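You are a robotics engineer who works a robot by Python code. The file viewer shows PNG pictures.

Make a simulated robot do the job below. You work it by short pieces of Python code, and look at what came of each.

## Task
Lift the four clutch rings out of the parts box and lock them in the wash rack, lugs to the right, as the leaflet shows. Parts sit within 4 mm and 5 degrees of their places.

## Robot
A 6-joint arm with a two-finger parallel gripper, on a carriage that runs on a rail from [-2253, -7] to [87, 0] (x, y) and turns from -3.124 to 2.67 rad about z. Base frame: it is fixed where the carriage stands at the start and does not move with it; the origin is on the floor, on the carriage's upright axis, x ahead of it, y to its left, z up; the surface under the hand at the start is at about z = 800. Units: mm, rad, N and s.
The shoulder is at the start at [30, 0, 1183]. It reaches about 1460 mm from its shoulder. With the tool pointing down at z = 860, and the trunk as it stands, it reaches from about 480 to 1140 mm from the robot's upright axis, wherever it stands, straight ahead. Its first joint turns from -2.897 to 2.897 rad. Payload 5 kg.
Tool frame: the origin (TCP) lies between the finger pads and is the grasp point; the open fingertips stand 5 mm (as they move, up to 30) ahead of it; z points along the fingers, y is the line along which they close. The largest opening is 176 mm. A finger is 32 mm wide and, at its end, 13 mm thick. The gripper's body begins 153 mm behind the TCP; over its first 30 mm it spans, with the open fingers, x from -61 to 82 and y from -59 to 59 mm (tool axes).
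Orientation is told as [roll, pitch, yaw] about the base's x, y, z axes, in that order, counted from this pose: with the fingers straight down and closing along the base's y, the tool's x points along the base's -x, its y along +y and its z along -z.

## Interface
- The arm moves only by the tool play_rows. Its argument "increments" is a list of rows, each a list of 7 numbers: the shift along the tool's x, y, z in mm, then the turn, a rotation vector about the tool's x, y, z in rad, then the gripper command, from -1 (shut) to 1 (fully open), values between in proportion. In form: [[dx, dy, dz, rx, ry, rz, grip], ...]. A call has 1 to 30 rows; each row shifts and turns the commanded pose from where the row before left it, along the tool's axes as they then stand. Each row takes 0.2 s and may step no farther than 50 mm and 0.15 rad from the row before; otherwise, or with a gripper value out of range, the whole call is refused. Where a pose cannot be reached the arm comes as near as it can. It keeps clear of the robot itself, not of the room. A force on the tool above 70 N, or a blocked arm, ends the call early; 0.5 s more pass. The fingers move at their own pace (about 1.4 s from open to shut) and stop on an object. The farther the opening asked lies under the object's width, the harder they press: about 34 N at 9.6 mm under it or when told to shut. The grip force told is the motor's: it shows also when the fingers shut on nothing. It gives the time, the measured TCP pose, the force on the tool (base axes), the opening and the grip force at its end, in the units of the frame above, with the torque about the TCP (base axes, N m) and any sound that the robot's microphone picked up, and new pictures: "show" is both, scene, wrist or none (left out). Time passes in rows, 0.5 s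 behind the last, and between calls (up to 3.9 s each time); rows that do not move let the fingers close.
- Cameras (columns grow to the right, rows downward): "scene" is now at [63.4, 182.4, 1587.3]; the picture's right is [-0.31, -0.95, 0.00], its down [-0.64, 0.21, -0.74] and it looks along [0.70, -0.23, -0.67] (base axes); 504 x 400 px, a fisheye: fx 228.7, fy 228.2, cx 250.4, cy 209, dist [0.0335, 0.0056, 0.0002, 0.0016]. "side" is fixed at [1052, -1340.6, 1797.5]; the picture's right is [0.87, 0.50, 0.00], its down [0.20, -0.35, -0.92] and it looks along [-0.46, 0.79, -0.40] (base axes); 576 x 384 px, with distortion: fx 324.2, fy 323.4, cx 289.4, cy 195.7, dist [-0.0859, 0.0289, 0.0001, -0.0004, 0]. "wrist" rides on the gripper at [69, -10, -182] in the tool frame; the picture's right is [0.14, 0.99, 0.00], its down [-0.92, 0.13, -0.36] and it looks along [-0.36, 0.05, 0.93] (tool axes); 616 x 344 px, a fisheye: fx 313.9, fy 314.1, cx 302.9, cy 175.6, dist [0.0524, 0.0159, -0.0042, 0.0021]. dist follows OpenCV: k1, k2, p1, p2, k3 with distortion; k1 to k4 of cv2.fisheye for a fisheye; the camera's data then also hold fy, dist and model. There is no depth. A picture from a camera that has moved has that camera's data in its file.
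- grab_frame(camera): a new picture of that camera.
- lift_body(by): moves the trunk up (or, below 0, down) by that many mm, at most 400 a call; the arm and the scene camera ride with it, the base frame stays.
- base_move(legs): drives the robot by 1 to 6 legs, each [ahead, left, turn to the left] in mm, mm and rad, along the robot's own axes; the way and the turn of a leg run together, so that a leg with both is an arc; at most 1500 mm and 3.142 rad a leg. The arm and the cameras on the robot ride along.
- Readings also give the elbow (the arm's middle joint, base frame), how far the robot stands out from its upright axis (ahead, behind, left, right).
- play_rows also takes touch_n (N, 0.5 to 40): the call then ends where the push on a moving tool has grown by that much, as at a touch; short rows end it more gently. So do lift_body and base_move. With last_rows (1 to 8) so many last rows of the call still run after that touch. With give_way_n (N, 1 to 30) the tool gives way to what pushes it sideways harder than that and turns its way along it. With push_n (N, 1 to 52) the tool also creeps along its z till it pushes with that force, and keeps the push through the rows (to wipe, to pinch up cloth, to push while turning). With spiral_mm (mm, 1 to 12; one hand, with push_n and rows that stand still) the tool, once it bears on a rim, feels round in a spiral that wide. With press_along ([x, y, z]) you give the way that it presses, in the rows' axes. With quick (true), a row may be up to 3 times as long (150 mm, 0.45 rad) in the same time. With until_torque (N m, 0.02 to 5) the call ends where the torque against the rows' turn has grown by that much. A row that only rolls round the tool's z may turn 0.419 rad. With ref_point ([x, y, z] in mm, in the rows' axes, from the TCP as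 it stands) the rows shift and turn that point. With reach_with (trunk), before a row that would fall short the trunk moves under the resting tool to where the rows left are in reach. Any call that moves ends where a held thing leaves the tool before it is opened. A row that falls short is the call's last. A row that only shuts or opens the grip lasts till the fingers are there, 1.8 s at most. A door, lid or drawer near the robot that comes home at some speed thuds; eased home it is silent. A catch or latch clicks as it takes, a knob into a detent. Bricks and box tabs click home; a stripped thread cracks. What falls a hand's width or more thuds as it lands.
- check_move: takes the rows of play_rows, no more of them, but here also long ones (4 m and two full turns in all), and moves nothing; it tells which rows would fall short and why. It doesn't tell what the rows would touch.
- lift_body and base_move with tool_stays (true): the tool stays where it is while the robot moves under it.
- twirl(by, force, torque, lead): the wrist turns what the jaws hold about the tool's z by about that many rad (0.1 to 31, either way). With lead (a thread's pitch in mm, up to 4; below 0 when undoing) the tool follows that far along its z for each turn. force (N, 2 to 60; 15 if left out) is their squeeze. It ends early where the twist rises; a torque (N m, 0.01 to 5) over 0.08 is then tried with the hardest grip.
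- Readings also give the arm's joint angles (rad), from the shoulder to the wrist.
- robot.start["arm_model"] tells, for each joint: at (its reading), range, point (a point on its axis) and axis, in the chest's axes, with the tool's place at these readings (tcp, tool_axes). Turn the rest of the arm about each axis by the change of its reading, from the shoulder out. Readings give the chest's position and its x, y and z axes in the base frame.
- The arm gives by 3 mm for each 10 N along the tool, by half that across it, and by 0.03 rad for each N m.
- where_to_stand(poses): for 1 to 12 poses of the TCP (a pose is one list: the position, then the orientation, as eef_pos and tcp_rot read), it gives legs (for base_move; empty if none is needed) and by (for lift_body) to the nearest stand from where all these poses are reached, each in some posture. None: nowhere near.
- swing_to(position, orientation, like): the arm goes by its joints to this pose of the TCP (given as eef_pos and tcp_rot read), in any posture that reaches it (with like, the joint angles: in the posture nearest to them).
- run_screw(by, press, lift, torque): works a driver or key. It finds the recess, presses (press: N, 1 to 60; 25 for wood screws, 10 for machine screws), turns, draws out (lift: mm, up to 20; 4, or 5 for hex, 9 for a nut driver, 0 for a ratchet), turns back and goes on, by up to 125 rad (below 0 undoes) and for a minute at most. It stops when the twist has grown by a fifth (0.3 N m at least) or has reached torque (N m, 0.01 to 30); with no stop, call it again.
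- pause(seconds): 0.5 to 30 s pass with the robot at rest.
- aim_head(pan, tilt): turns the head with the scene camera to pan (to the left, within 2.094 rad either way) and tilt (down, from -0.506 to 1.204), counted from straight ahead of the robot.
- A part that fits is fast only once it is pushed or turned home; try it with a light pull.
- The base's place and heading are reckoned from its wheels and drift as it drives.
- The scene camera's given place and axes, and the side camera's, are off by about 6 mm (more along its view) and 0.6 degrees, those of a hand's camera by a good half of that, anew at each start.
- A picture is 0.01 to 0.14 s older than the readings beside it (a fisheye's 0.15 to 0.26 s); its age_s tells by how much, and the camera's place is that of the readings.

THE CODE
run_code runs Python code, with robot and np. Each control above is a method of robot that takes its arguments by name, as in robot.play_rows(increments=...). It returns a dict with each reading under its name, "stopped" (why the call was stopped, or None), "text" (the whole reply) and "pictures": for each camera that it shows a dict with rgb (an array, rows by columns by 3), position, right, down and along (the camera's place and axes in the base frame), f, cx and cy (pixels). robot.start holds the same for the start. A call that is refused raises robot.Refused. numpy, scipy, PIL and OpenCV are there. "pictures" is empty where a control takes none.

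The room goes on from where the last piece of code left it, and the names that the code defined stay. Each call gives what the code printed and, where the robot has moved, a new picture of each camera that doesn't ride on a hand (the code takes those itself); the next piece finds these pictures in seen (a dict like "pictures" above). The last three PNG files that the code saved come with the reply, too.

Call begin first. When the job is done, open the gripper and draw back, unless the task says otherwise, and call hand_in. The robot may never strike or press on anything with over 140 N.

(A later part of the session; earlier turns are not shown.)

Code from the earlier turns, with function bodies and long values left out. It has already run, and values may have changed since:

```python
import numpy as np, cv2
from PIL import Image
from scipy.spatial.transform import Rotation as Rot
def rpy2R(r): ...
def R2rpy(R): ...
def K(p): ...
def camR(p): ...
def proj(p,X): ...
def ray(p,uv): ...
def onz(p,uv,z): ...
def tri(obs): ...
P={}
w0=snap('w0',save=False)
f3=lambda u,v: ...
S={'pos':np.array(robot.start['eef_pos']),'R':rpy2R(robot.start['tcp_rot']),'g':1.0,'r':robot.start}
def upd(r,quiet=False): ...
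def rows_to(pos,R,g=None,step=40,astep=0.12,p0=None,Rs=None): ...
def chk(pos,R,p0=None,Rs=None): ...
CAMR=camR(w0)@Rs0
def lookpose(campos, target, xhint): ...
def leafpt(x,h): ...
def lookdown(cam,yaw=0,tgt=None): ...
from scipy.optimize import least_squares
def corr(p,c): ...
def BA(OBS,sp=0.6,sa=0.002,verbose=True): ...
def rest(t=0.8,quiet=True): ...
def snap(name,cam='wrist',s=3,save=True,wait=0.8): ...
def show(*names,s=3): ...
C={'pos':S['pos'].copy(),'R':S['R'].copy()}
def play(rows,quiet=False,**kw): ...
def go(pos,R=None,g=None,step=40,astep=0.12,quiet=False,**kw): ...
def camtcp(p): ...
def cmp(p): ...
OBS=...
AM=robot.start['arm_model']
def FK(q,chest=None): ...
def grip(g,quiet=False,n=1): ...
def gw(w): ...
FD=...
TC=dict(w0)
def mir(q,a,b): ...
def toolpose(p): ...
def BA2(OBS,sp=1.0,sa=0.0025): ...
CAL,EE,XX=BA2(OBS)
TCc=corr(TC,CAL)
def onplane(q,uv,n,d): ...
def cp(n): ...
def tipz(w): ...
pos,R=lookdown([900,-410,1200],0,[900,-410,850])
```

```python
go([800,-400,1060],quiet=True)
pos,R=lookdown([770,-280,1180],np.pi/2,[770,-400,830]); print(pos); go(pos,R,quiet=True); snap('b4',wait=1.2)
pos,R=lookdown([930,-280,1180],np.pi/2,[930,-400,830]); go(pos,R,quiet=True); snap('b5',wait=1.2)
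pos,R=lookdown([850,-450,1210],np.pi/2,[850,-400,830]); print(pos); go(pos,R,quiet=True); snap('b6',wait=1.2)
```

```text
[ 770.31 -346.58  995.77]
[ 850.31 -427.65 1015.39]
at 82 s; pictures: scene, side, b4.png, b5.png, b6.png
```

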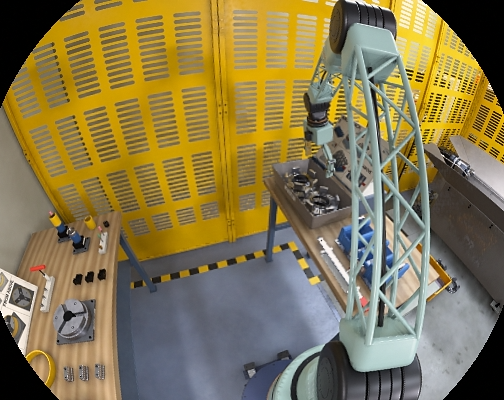

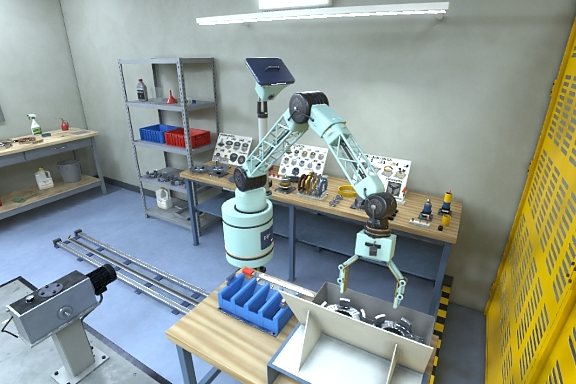

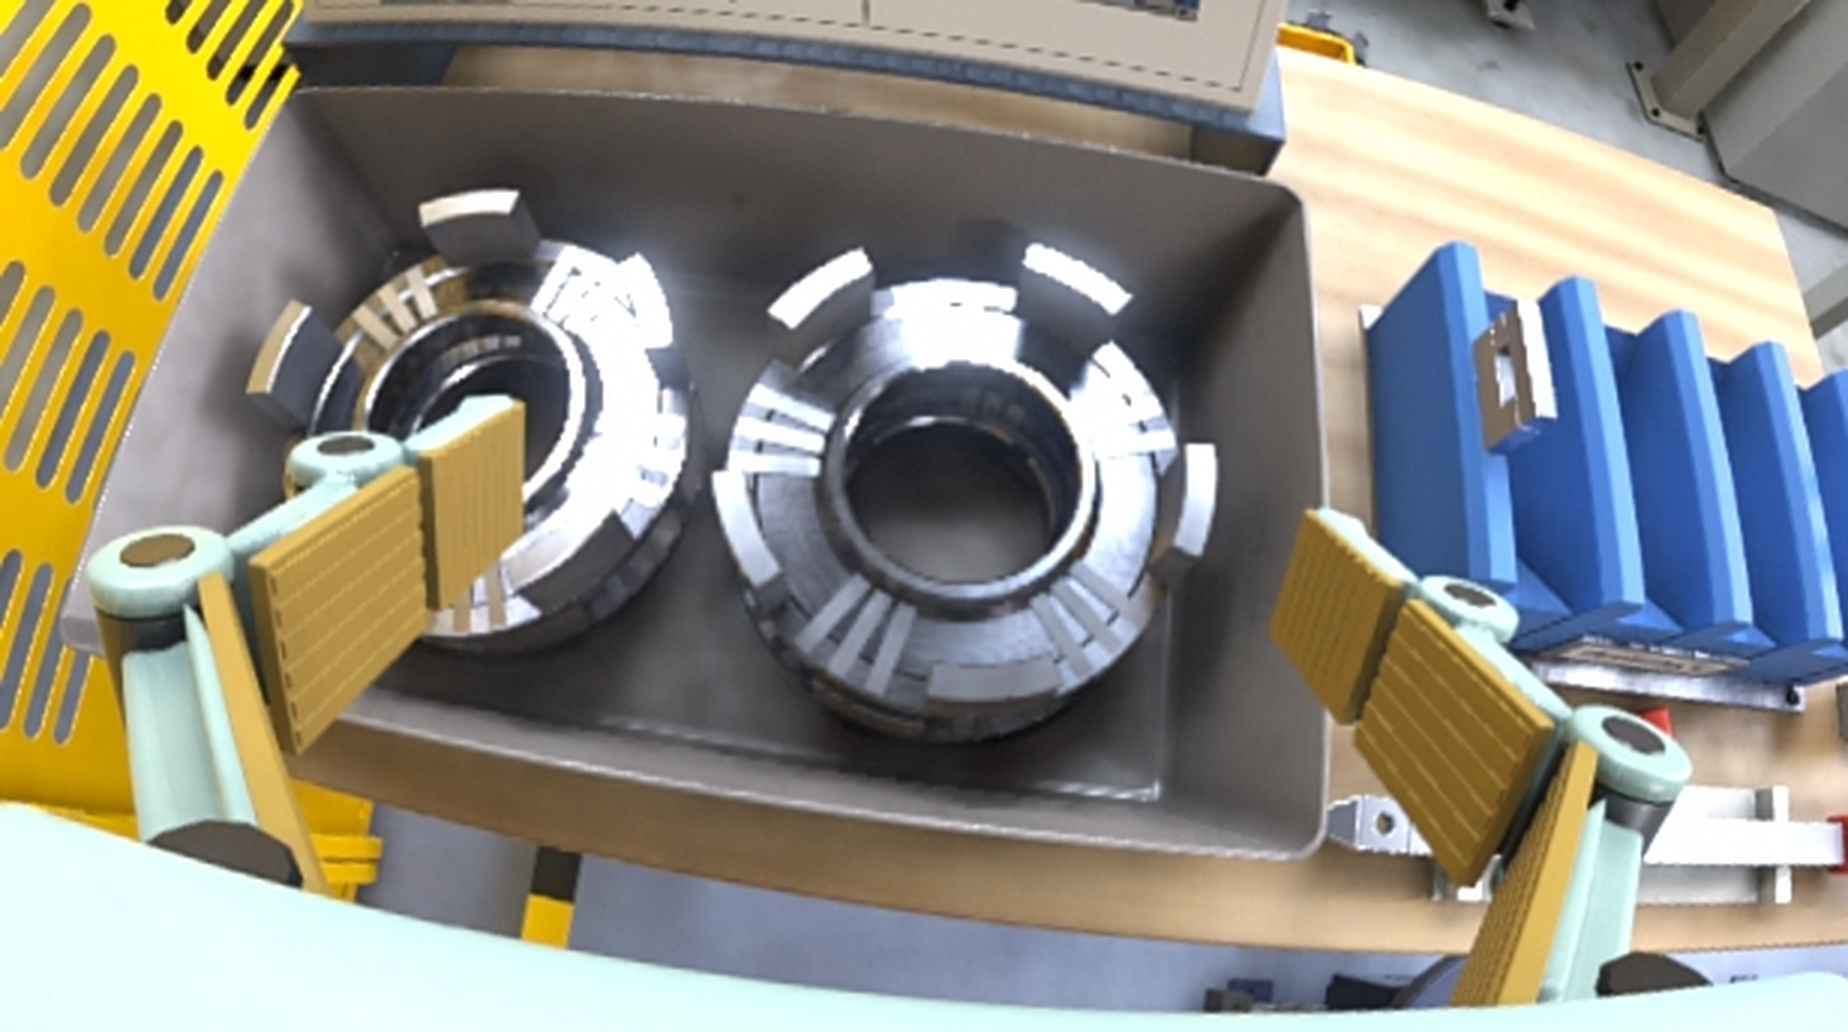

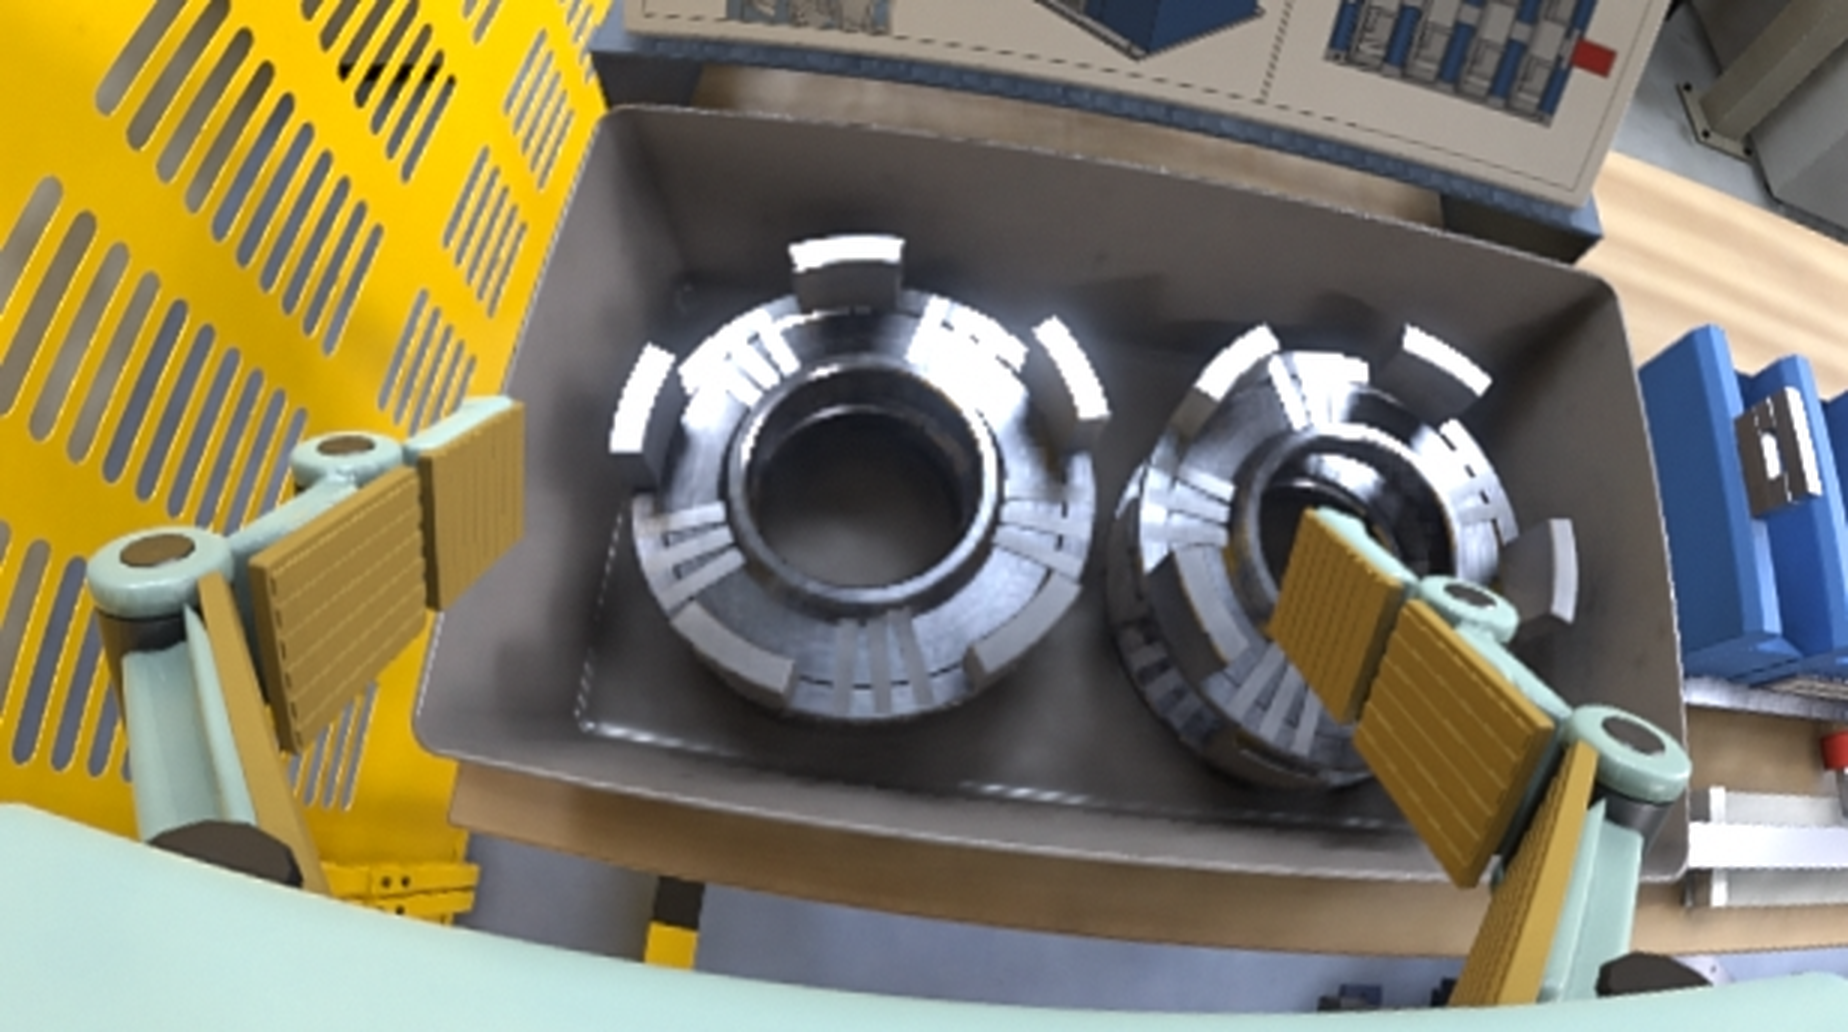

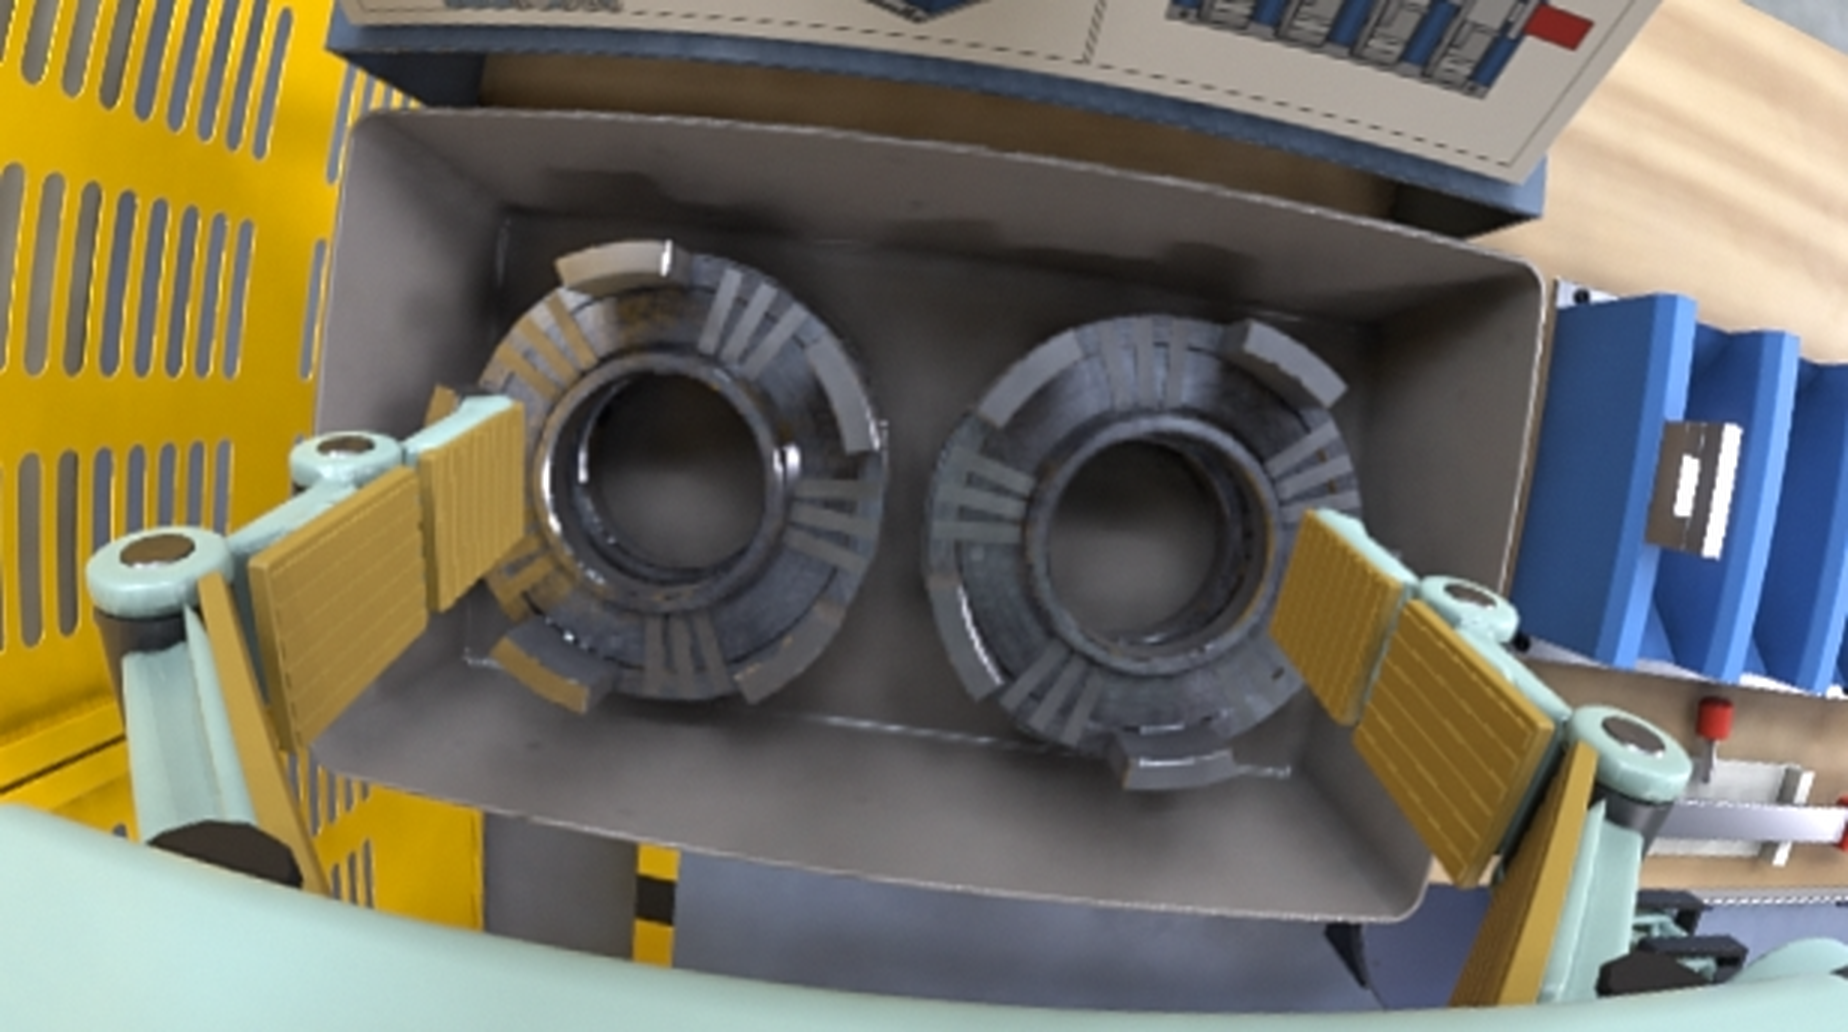

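```python
def lugc(v):
    cx,cy,z,sp,R,h=v[:6]; a=np.array([sp+k*2*np.pi/5+s*h for k in range(5) for s in(-1,1)])
    return np.c_[cx+R*np.cos(a),cy+R*np.sin(a),np.full(10,z)]
def fitring(obs,v0,fix=None):
    def full(v): return np.r_[v,fix] if fix is not None else v
    def res(v):
        X=lugc(full(v)); out=[]
        for n,L in obs.items():
            uv=proj(cp(n),X)
            for u in L:
                d=uv-f3(*u); out.append(d[np.argmin((d**2).sum(1))])
        return np.concatenate(out)
    best=None
    for sp in np.arange(0,1.26,0.1):
        v=np.array(v0,float); v[3]=sp
        s=least_squares(res,v if fix is None else v[:4],loss='soft_l1',x_scale='jac')
        if best is None or s.cost<best.cost: best=s
    print(full(best.x),'spin deg',np.degrees(best.x[3])%72,'half',np.degrees(full(best.x)[5]),'rms',np.std(best.fun),'max',np.abs(best.fun).max()); return full(best.x)
oA={'b2':[(908,191),(1033,219),(1160,368),(1167,496),(1067,657),(947,703),(766,659),(681,566),(666,376),(732,264)],
'b1':[(675,496),(705,648),(777,714),(929,752),(1028,720)],
'b4':[(768,313),(862,249),(1033,243),(1133,297),(1215,445),(1201,555),(713,473),(754,585)],
'b5':[(1195,385),(1267,324),(1409,324),(1492,381),(1570,519),(1572,621)],
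'b6':[(1251,319),(1348,388),(1125,787),(1238,773)],'b3':[(722,75),(1187,78),(1201,188)]}
oB={'b3':[(726,493),(845,438),(1036,483),(1121,582),(1132,766),(1064,872),(895,941),(775,914),(646,778),(632,653)],
'b5':[(790,246),(904,239),(1053,316),(1111,413),(650,343),(610,451),(671,620),(783,697)],
'b4':[(420,205),(518,191),(293,299),(247,390)],'b6':[(555,264),(669,241),(491,652),(583,714)]}
RA=fitring(oA,[755,-410,890,0,80,.25]); RB=fitring(oB,[945,-410,890,0,80,.25])
def T(**o): 
    X,e=tri([(cp(n),f3(*uv)) for n,uv in o.items()]); print(X,np.abs(e).max()); return X
print('rim corners'); T(b1=(1296,303),b2=(1325,149),b4=(1318,851),b5=(1680,874),b6=(1414,913)); T(b1=(577,213),b2=(595,62),b4=(1298,192),b5=(1609,282),b6=(1537,267))
T(b5=(423,744),b4=(68,643),b6=(318,764));T(b5=(609,111),b6=(360,118),b4=(296,95))
print('floor'); T(b1=(1167,322),b2=(1185,260),b3=(1197,52),b4=(1155,797),b6=(1287,771)); T(b3=(1087,920),b5=(583,727),b6=(468,657)); T(b3=(628,857),b6=(505,213))
```

```text
[ 755.04 -415.66  892.12   -0.08   88.46    0.38] spin deg 67.1316653536097 half 21.746443349469466 rms 0.8355888994742144 max 1.8026144043868157
[ 950.78 -410.19  892.63    0.56   88.18    0.38] spin deg 31.931435714968107 half 21.602651271935745 rms 0.7427982740821751 max 1.776714087311575
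rim corners
[ 631.07 -292.01  907.35] 1.1
[ 637.64 -543.69  907.59] 1.5
[1071.72 -282.59  905.04] 2.0
[1077.69 -535.89  906.26] 2.0
floor
[ 656.06 -312.87  810.75] 1.2
[1052.77 -306.16  810.02] 1.6
[1066.48 -518.77  792.62] 1.2
at 82 s; pictures: none, as the robot has not moved
```

```python
def ov(n,lines,box=None,s=5,q=None,gamma=1.0,pts=None):
    q=cp(n) if q is None else q
    im=P[n]['rgb']
    if gamma!=1: im=(255*(im/255.)**gamma).astype(np.uint8)
    if box is None:
        uv=np.vstack([proj(q,L) for L,c in lines]); box=[*(uv.min(0)-15),*(uv.max(0)+15)]
    x0,y0,x1,y1=[int(round(b)) for b in box]; x0=max(x0,0);y0=max(y0,0);x1=min(x1,im.shape[1]);y1=min(y1,im.shape[0])
    a=cv2.resize(im[y0:y1,x0:x1],None,fx=s,fy=s,interpolation=cv2.INTER_CUBIC)
    for L,c in lines:
        uv=(proj(q,L)-[x0,y0]+.5)*s-.5
        if len(uv)==1: cv2.circle(a,tuple(np.round(uv[0]).astype(int)),3,c,1,cv2.LINE_AA)
        else: cv2.polylines(a,[np.round(uv*16).astype(np.int32)],False,c,1,cv2.LINE_AA,4)
    return a
def circ(c,r,z,a0=0,a1=2*np.pi,n=90):
    a=np.linspace(a0,a1,n); return np.c_[c[0]+r*np.cos(a),c[1]+r*np.sin(a),np.full(n,z)]
def tile(ims,fn,cols=2):
    h=max(i.shape[0] for i in ims); w=max(i.shape[1] for i in ims); rows=(len(ims)+cols-1)//cols
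    A=np.zeros((h*rows,w*cols,3),np.uint8)
    for k,i in enumerate(ims): A[k//cols*h:k//cols*h+i.shape[0],k%cols*w:k%cols*w+i.shape[1]]=i
    Image.fromarray(A).save(fn)
RED=(255,0,0);GRN=(0,255,0);CYN=(0,255,255);MAG=(255,0,255);YEL=(255,255,0)
RA[3]+=np.pi/5; RB[3]+=np.pi/5; RA[5]=RB[5]=np.pi/5-RA[5]
def ringlines(v,R=88.3,ri=77,H=45,hub=(42,51,25),fl=8):
    L=[]
    for k in range(5):
        a=v[3]+k*2*np.pi/5
        o=circ(v,R,v[2],a-v[5],a+v[5],8); i=circ(v,ri,v[2],a+v[5],a-v[5],8); L.append((np.vstack([o,i,o[:1]]),RED))
    z0=v[2]-H
    L+=[(circ(v,hub[0],z0+hub[2]),GRN),(circ(v,hub[1],z0+hub[2]),GRN),(circ(v,R,z0+fl),CYN)]
    return L
tile([ov(n,ringlines(RA),gamma=.7,s=4) for n in ['b1','b2','b4','b5']],'o1.png')
tile([ov(n,ringlines(RB),gamma=.7,s=4) for n in ['b3','b4','b5','b6']],'o2.png')
```

```text
at 82 s; pictures: o1.png, o2.png
```

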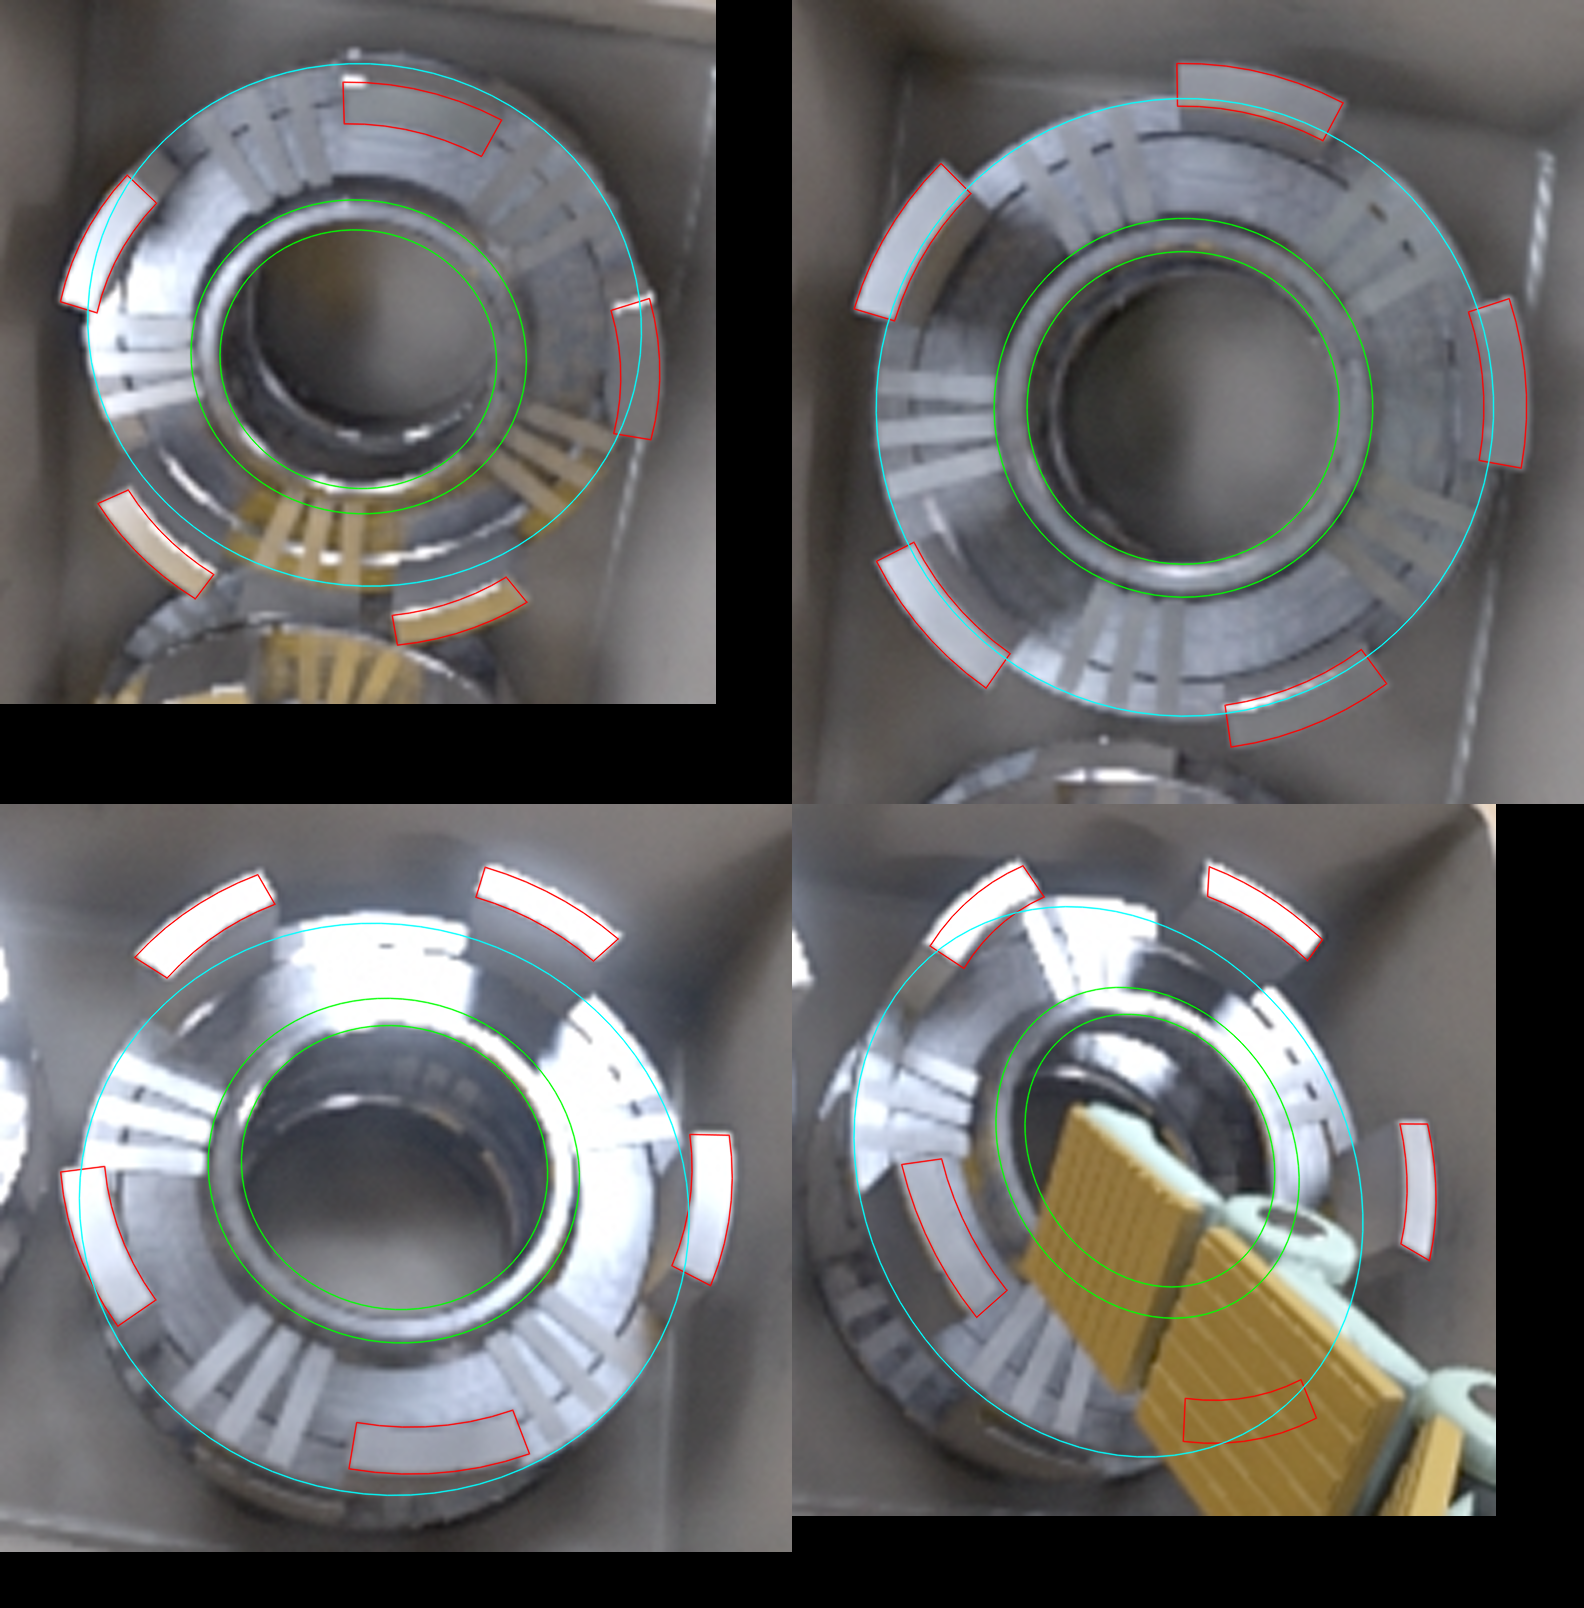

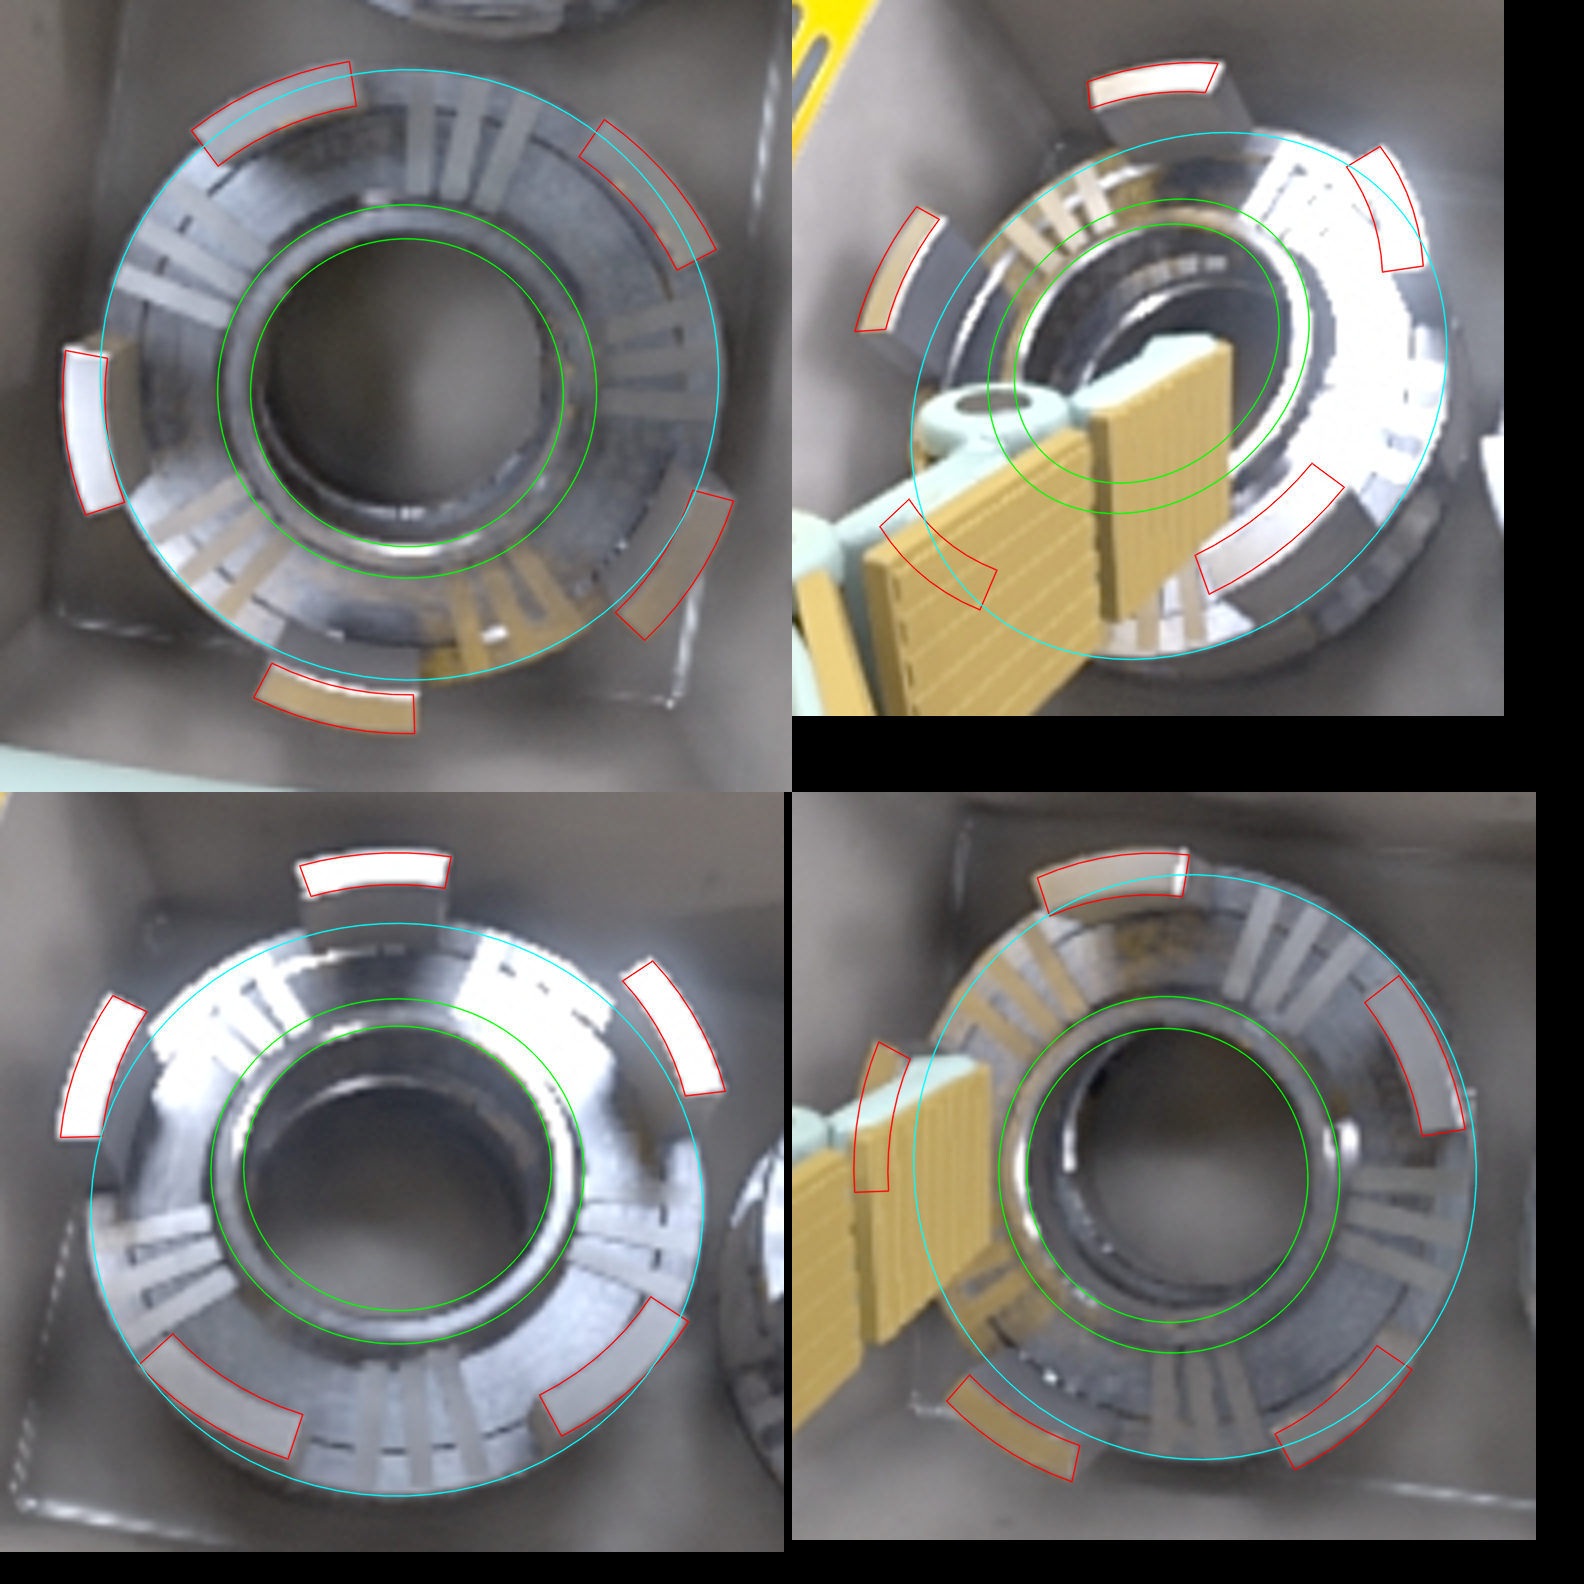

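```python
go([700,-400,1080],quiet=True)
pos,R=lookpose(np.array([420,-250,1130.]),[420,-460,860],[0,-1,1]); print(pos,R2rpy(R)); chk(pos,R)
go(pos,R,quiet=True); snap('c1',wait=1.2); print(S['r']['joint angles'],S['pos'])
go(C['pos']+[0,0,60],quiet=True)
pos,R=lookpose(np.array([90,-478,1130.]),[300,-478,880],[1,0,1]); print(pos,R2rpy(R)); chk(pos,R)
pos,R=lookpose(np.array([90,-478,1130.]),[300,-478,880],[-1,0,-1]); print(pos,R2rpy(R)); chk(pos,R)
```

```text
[ 420.31 -372.8   977.38] [-0.05  1.03  1.57]
would fall short: row 3 (row 3: joint 3 at its end (1 is at the shoulder); short by 55.0 mm and 0.14 rad; no clear posture reaches the last pose from here; it does with the tool turned by [-0.192, 0.087, -0.157] rad about the base axes; with reach_with the robot looks for a place from which the rows are in reach)
[0.283, 0.632, 0.0, 2.56, -1.965, 0.899, 0.108] [ 472.1 -379.3  995.9]
[ 218.45 -477.69  982.1 ] [-0.05  1.07  3.14]
would fall short: row 1, 2, 3, 4, 5, 6 (row 1: joint 3 at its end (1 is at the shoulder); short by 41.0 mm and 0.244 rad; another posture of the arm reaches the last pose; with reach_with the robot looks for a place from which the rows are in reach)
[ 213.51 -478.31  977.95] [-0.05 -0.33  0.  ]
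would fall short: row 6, 7 (row 6: joint 3, 4 at its end (1 is at the shoulder); short by 37.0 mm and 0.244 rad; another posture of the arm reaches the last pose; with reach_with the robot looks for a place from which the rows are in reach)
at 87 s; pictures: scene, side, c1.png
```

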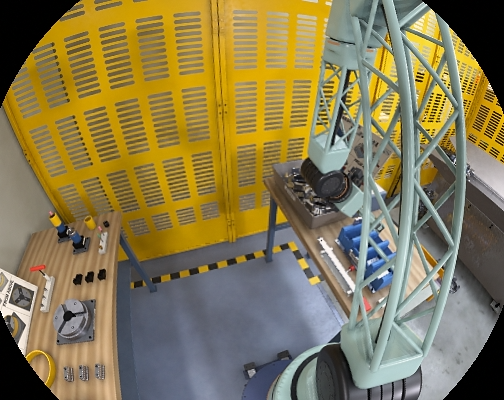

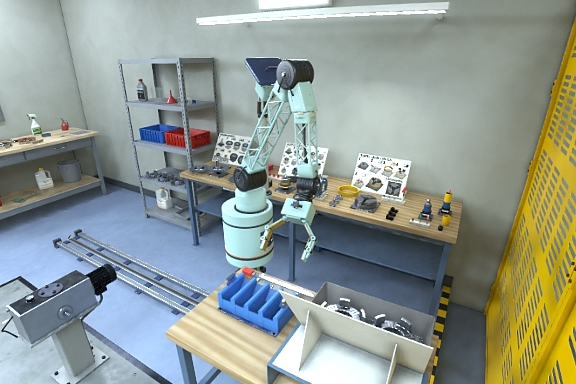

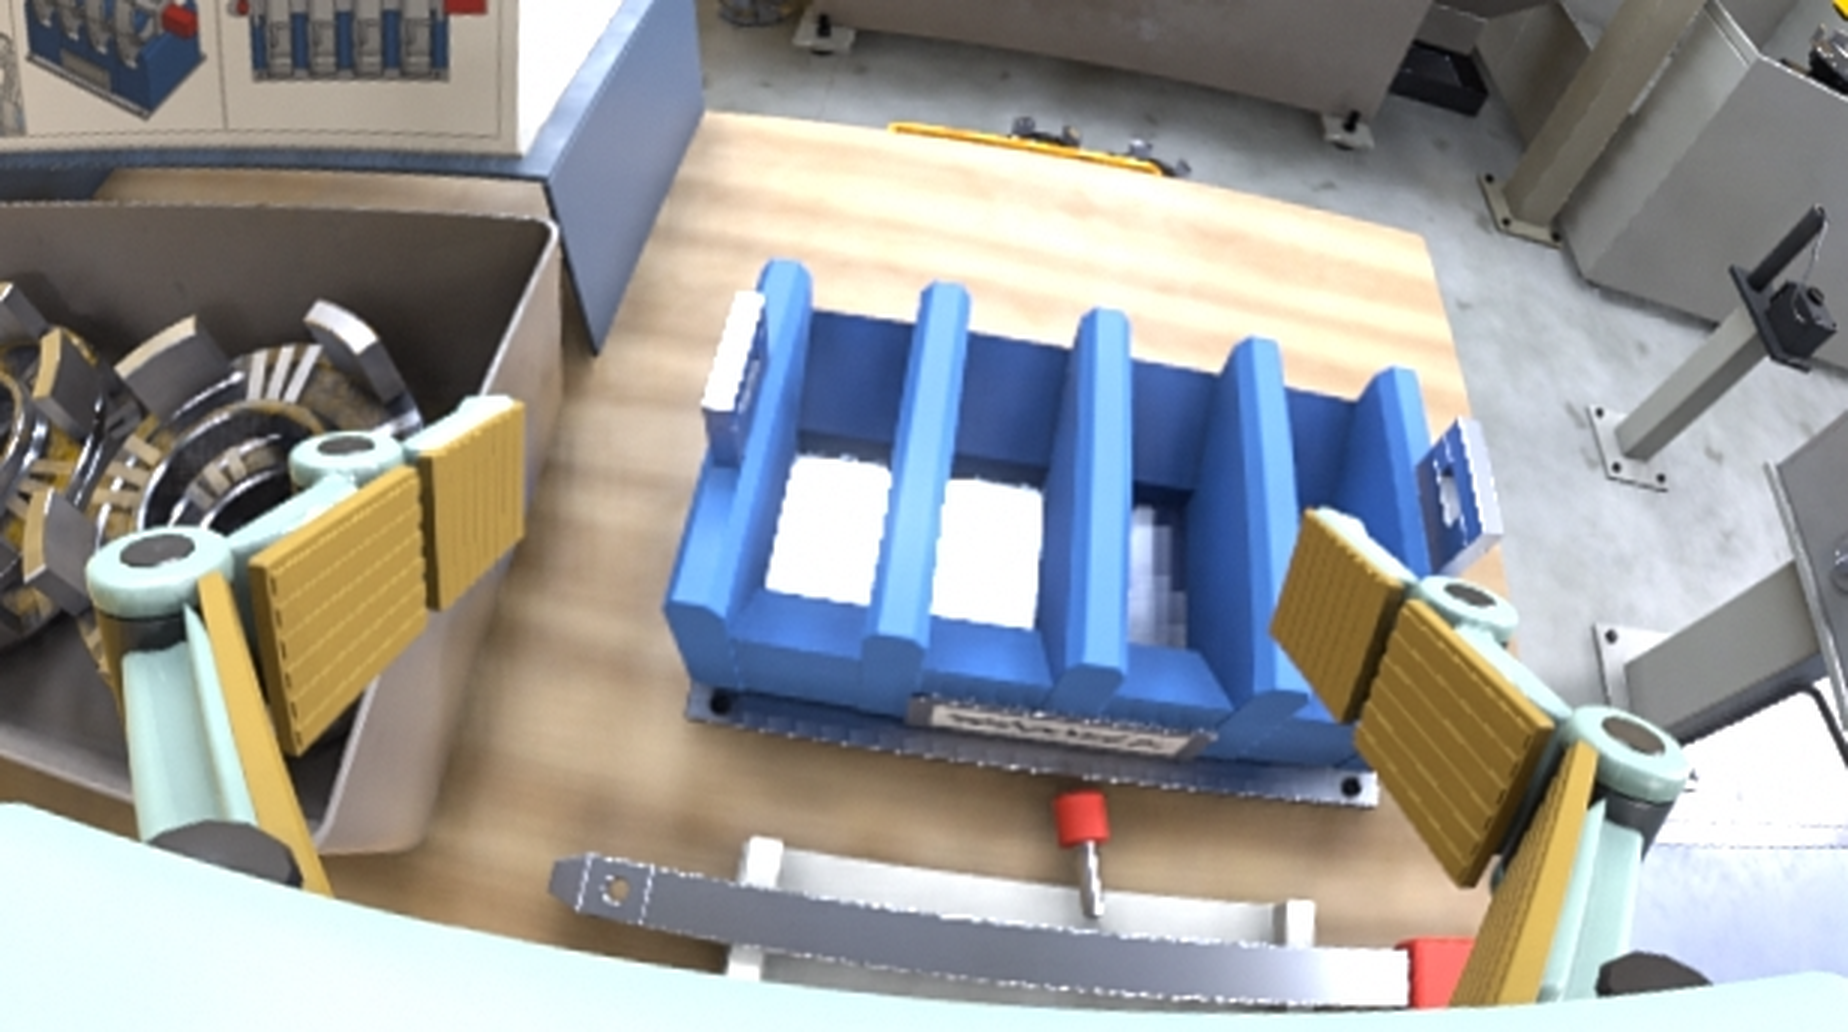

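```python
print(S['r']['text']); print(C['pos'],R2rpy(C['R']))
def sync(): rest(0.6); C['pos']=S['pos'].copy(); C['R']=S['R'].copy()
def go(pos,R=None,g=None,step=40,astep=0.12,quiet=False,check=True,**kw):
    R=C['R'] if R is None else R
    if g is not None: S['g']=g
    rows=rows_to(pos,R,None,step,astep,C['pos'],C['R'])
    if check:
        t=robot.check_move(increments=rows if len(rows)<=30 else rows_to(pos,R,None,60,0.2,C['pos'],C['R']))['text']
        if 'every row is in reach' not in t: raise RuntimeError(t)
    for i in range(0,len(rows),30):
        r=play(rows[i:i+30],quiet or i+30<len(rows),**kw)
        if r['stopped']: 
            print('STOPPED',r['stopped']); break
    return r
QL=np.array(AM['range']); JI=[0,1,3,4,5,6]
def IK(pos,R,q0,chest=None):
    q0=np.array(q0,float)
    def res(v):
        q=np.zeros(7); q[JI]=v; p,Rr=FK(q,chest); return np.r_[p-pos,300*Rot.from_matrix(Rr@R.T).as_rotvec()]
    lo,hi=QL[JI,0],QL[JI,1]
    s=least_squares(res,np.clip(q0[JI],lo+1e-3,hi-1e-3),bounds=(lo,hi)); q=np.zeros(7); q[JI]=s.x
    return q,np.linalg.norm(s.fun)
# rack model
RK=dict(c=np.array([403.5,-477.3]),yaw=0.004)
def rk(P_):
    P_=np.atleast_2d(np.array(P_,float)); c,s=np.cos(RK['yaw']),np.sin(RK['yaw'])
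    return np.c_[RK['c'][0]+c*P_[:,0]-s*P_[:,1],RK['c'][1]+s*P_[:,0]+c*P_[:,1],P_[:,2]]
def seg(a,b,n=12): return np.linspace(a,b,n)
def poly(pts,close=True):
    pts=list(pts)+([pts[0]] if close else []); return np.vstack([seg(pts[i],pts[i+1],8) for i in range(len(pts)-1)])
print('divider top front corners')
T(a1=(915,348),a2=(914,474),a6=(892,541),c1=(1086,667));T(a1=(953,351),a2=(947,478),a6=(922,544),c1=(1117,668))
print('back');T(a2=(859,865),a6=(947,104),c1=(1095,309)); T(a2=(888,868),a6=(977,107),c1=(1119,311))
print('V low edge front'); T(a1=(785,484),a2=(788,516)); print('V top front');T(a1=(790,360),a2=(779,440))
print('V low back');T(a2=(768,688),a6=(1070,277))
```

```text
t: 87.2
eef_pos: [473.8, -390.1, 1053.9]
tcp_rot: [-0.055, 0.877, 1.574]
wrist_force: [0.6, -0.1, 1.0]
ft_torque: [-0.01, -0.05, 0.04]
opening: 175.7
gripper_force: 0.0
joint angles: [0.307, 0.501, 0.0, 2.534, -1.862, 0.841, -0.089]
elbow: [363.4, -107.1, 1729.6]
joints allow a turn about the tool's z of: [2.967, -2.793]
trunk travel left (down, up): [-150.0, 200.0]
robot x, y, heading: [-1.8, 3.7, -0.001]
stands out: [589.0, 2484.0, 353.0, 408.0]
chest position: [-0.3, 1.1, 1182.1]
chest axes: [[1.0, 0.0, 0.0001], [0.0, 1.0, -0.0001], [-0.0001, 0.0001, 1.0]]
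head pan, tilt: [-0.319, 0.735]
[ 420.31 -372.8  1037.38] [-0.05  1.03  1.57]
divider top front corners
[ 400.98 -398.74  880.69] 7.5
[ 402.47 -398.14  888.68] 6.5
back
[ 406.95 -560.05  881.91] 6.6
[ 404.6  -550.19  896.13] 4.8
V low edge front
[ 347.31 -438.67  818.07] 0.1
V top front
[ 345.33 -399.32  855.84] 0.2
V low back
[ 348.45 -518.8   818.9 ] 1.2
at 87 s; pictures: none, as the robot has not moved
```

```python
sync()
T(a1=(915,348),a2=(914,474),a6=(922,544),c1=(1117,668));T(a1=(953,351),a2=(947,478),a6=(892,541),c1=(1086,667))
print('back');T(a2=(859,865),a6=(977,107),c1=(1119,311)); T(a2=(888,868),a6=(947,104),c1=(1095,309))
def racklines(pitch=66.5,zt=892,th=19,tw=11,ch=8,hw=78,bx=(133,143),bw=26,bz=922,slot=(12,900,911)):
    L=[]
    for k in range(5):
        x=(k-2)*pitch
        for y in(-hw,hw):
            L.append((rk(poly([[x-th/2,y,850],[x-th/2,y,zt-ch],[x-tw/2,y,zt],[x+tw/2,y,zt],[x+th/2,y,zt-ch],[x+th/2,y,850]],False)),RED))
        for dx in(-tw/2,tw/2): L.append((rk(seg([x+dx,-hw,zt],[x+dx,hw,zt])),RED))
    for s in(-1,1):
        L.append((rk(poly([[s*bx[0],-bw,bz],[s*bx[1],-bw,bz],[s*bx[1],bw,bz],[s*bx[0],bw,bz]])),GRN))
        for x in bx: L.append((rk(poly([[s*x,-slot[0],slot[1]],[s*x,slot[0],slot[1]],[s*x,slot[0],slot[2]],[s*x,-slot[0],slot[2]]])),YEL))
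    for k in range(4):
        x0=(k-2)*pitch+th/2; x1=x0+pitch-th
        for s in(-1,1): L.append((rk(poly([[x0,s*40,818.5],[x1,s*40,818.5],[x1,s*hw,856.5],[x0,s*hw,856.5]])),CYN))
    return L
L=racklines()
tile([ov(n,L,s=4) for n in ['a2','a6']],'o1.png',1); tile([ov(n,L,s=4) for n in ['a4','c1']],'o2.png',2)
```

```text
[ 395.94 -398.92  883.54] 3.0
[ 407.42 -398.04  884.13] 1.6
back
[ 400.17 -557.05  886.93] 1.0
[ 411.07 -556.07  887.11] 0.6
at 88 s; pictures: scene, side, o1.png
```

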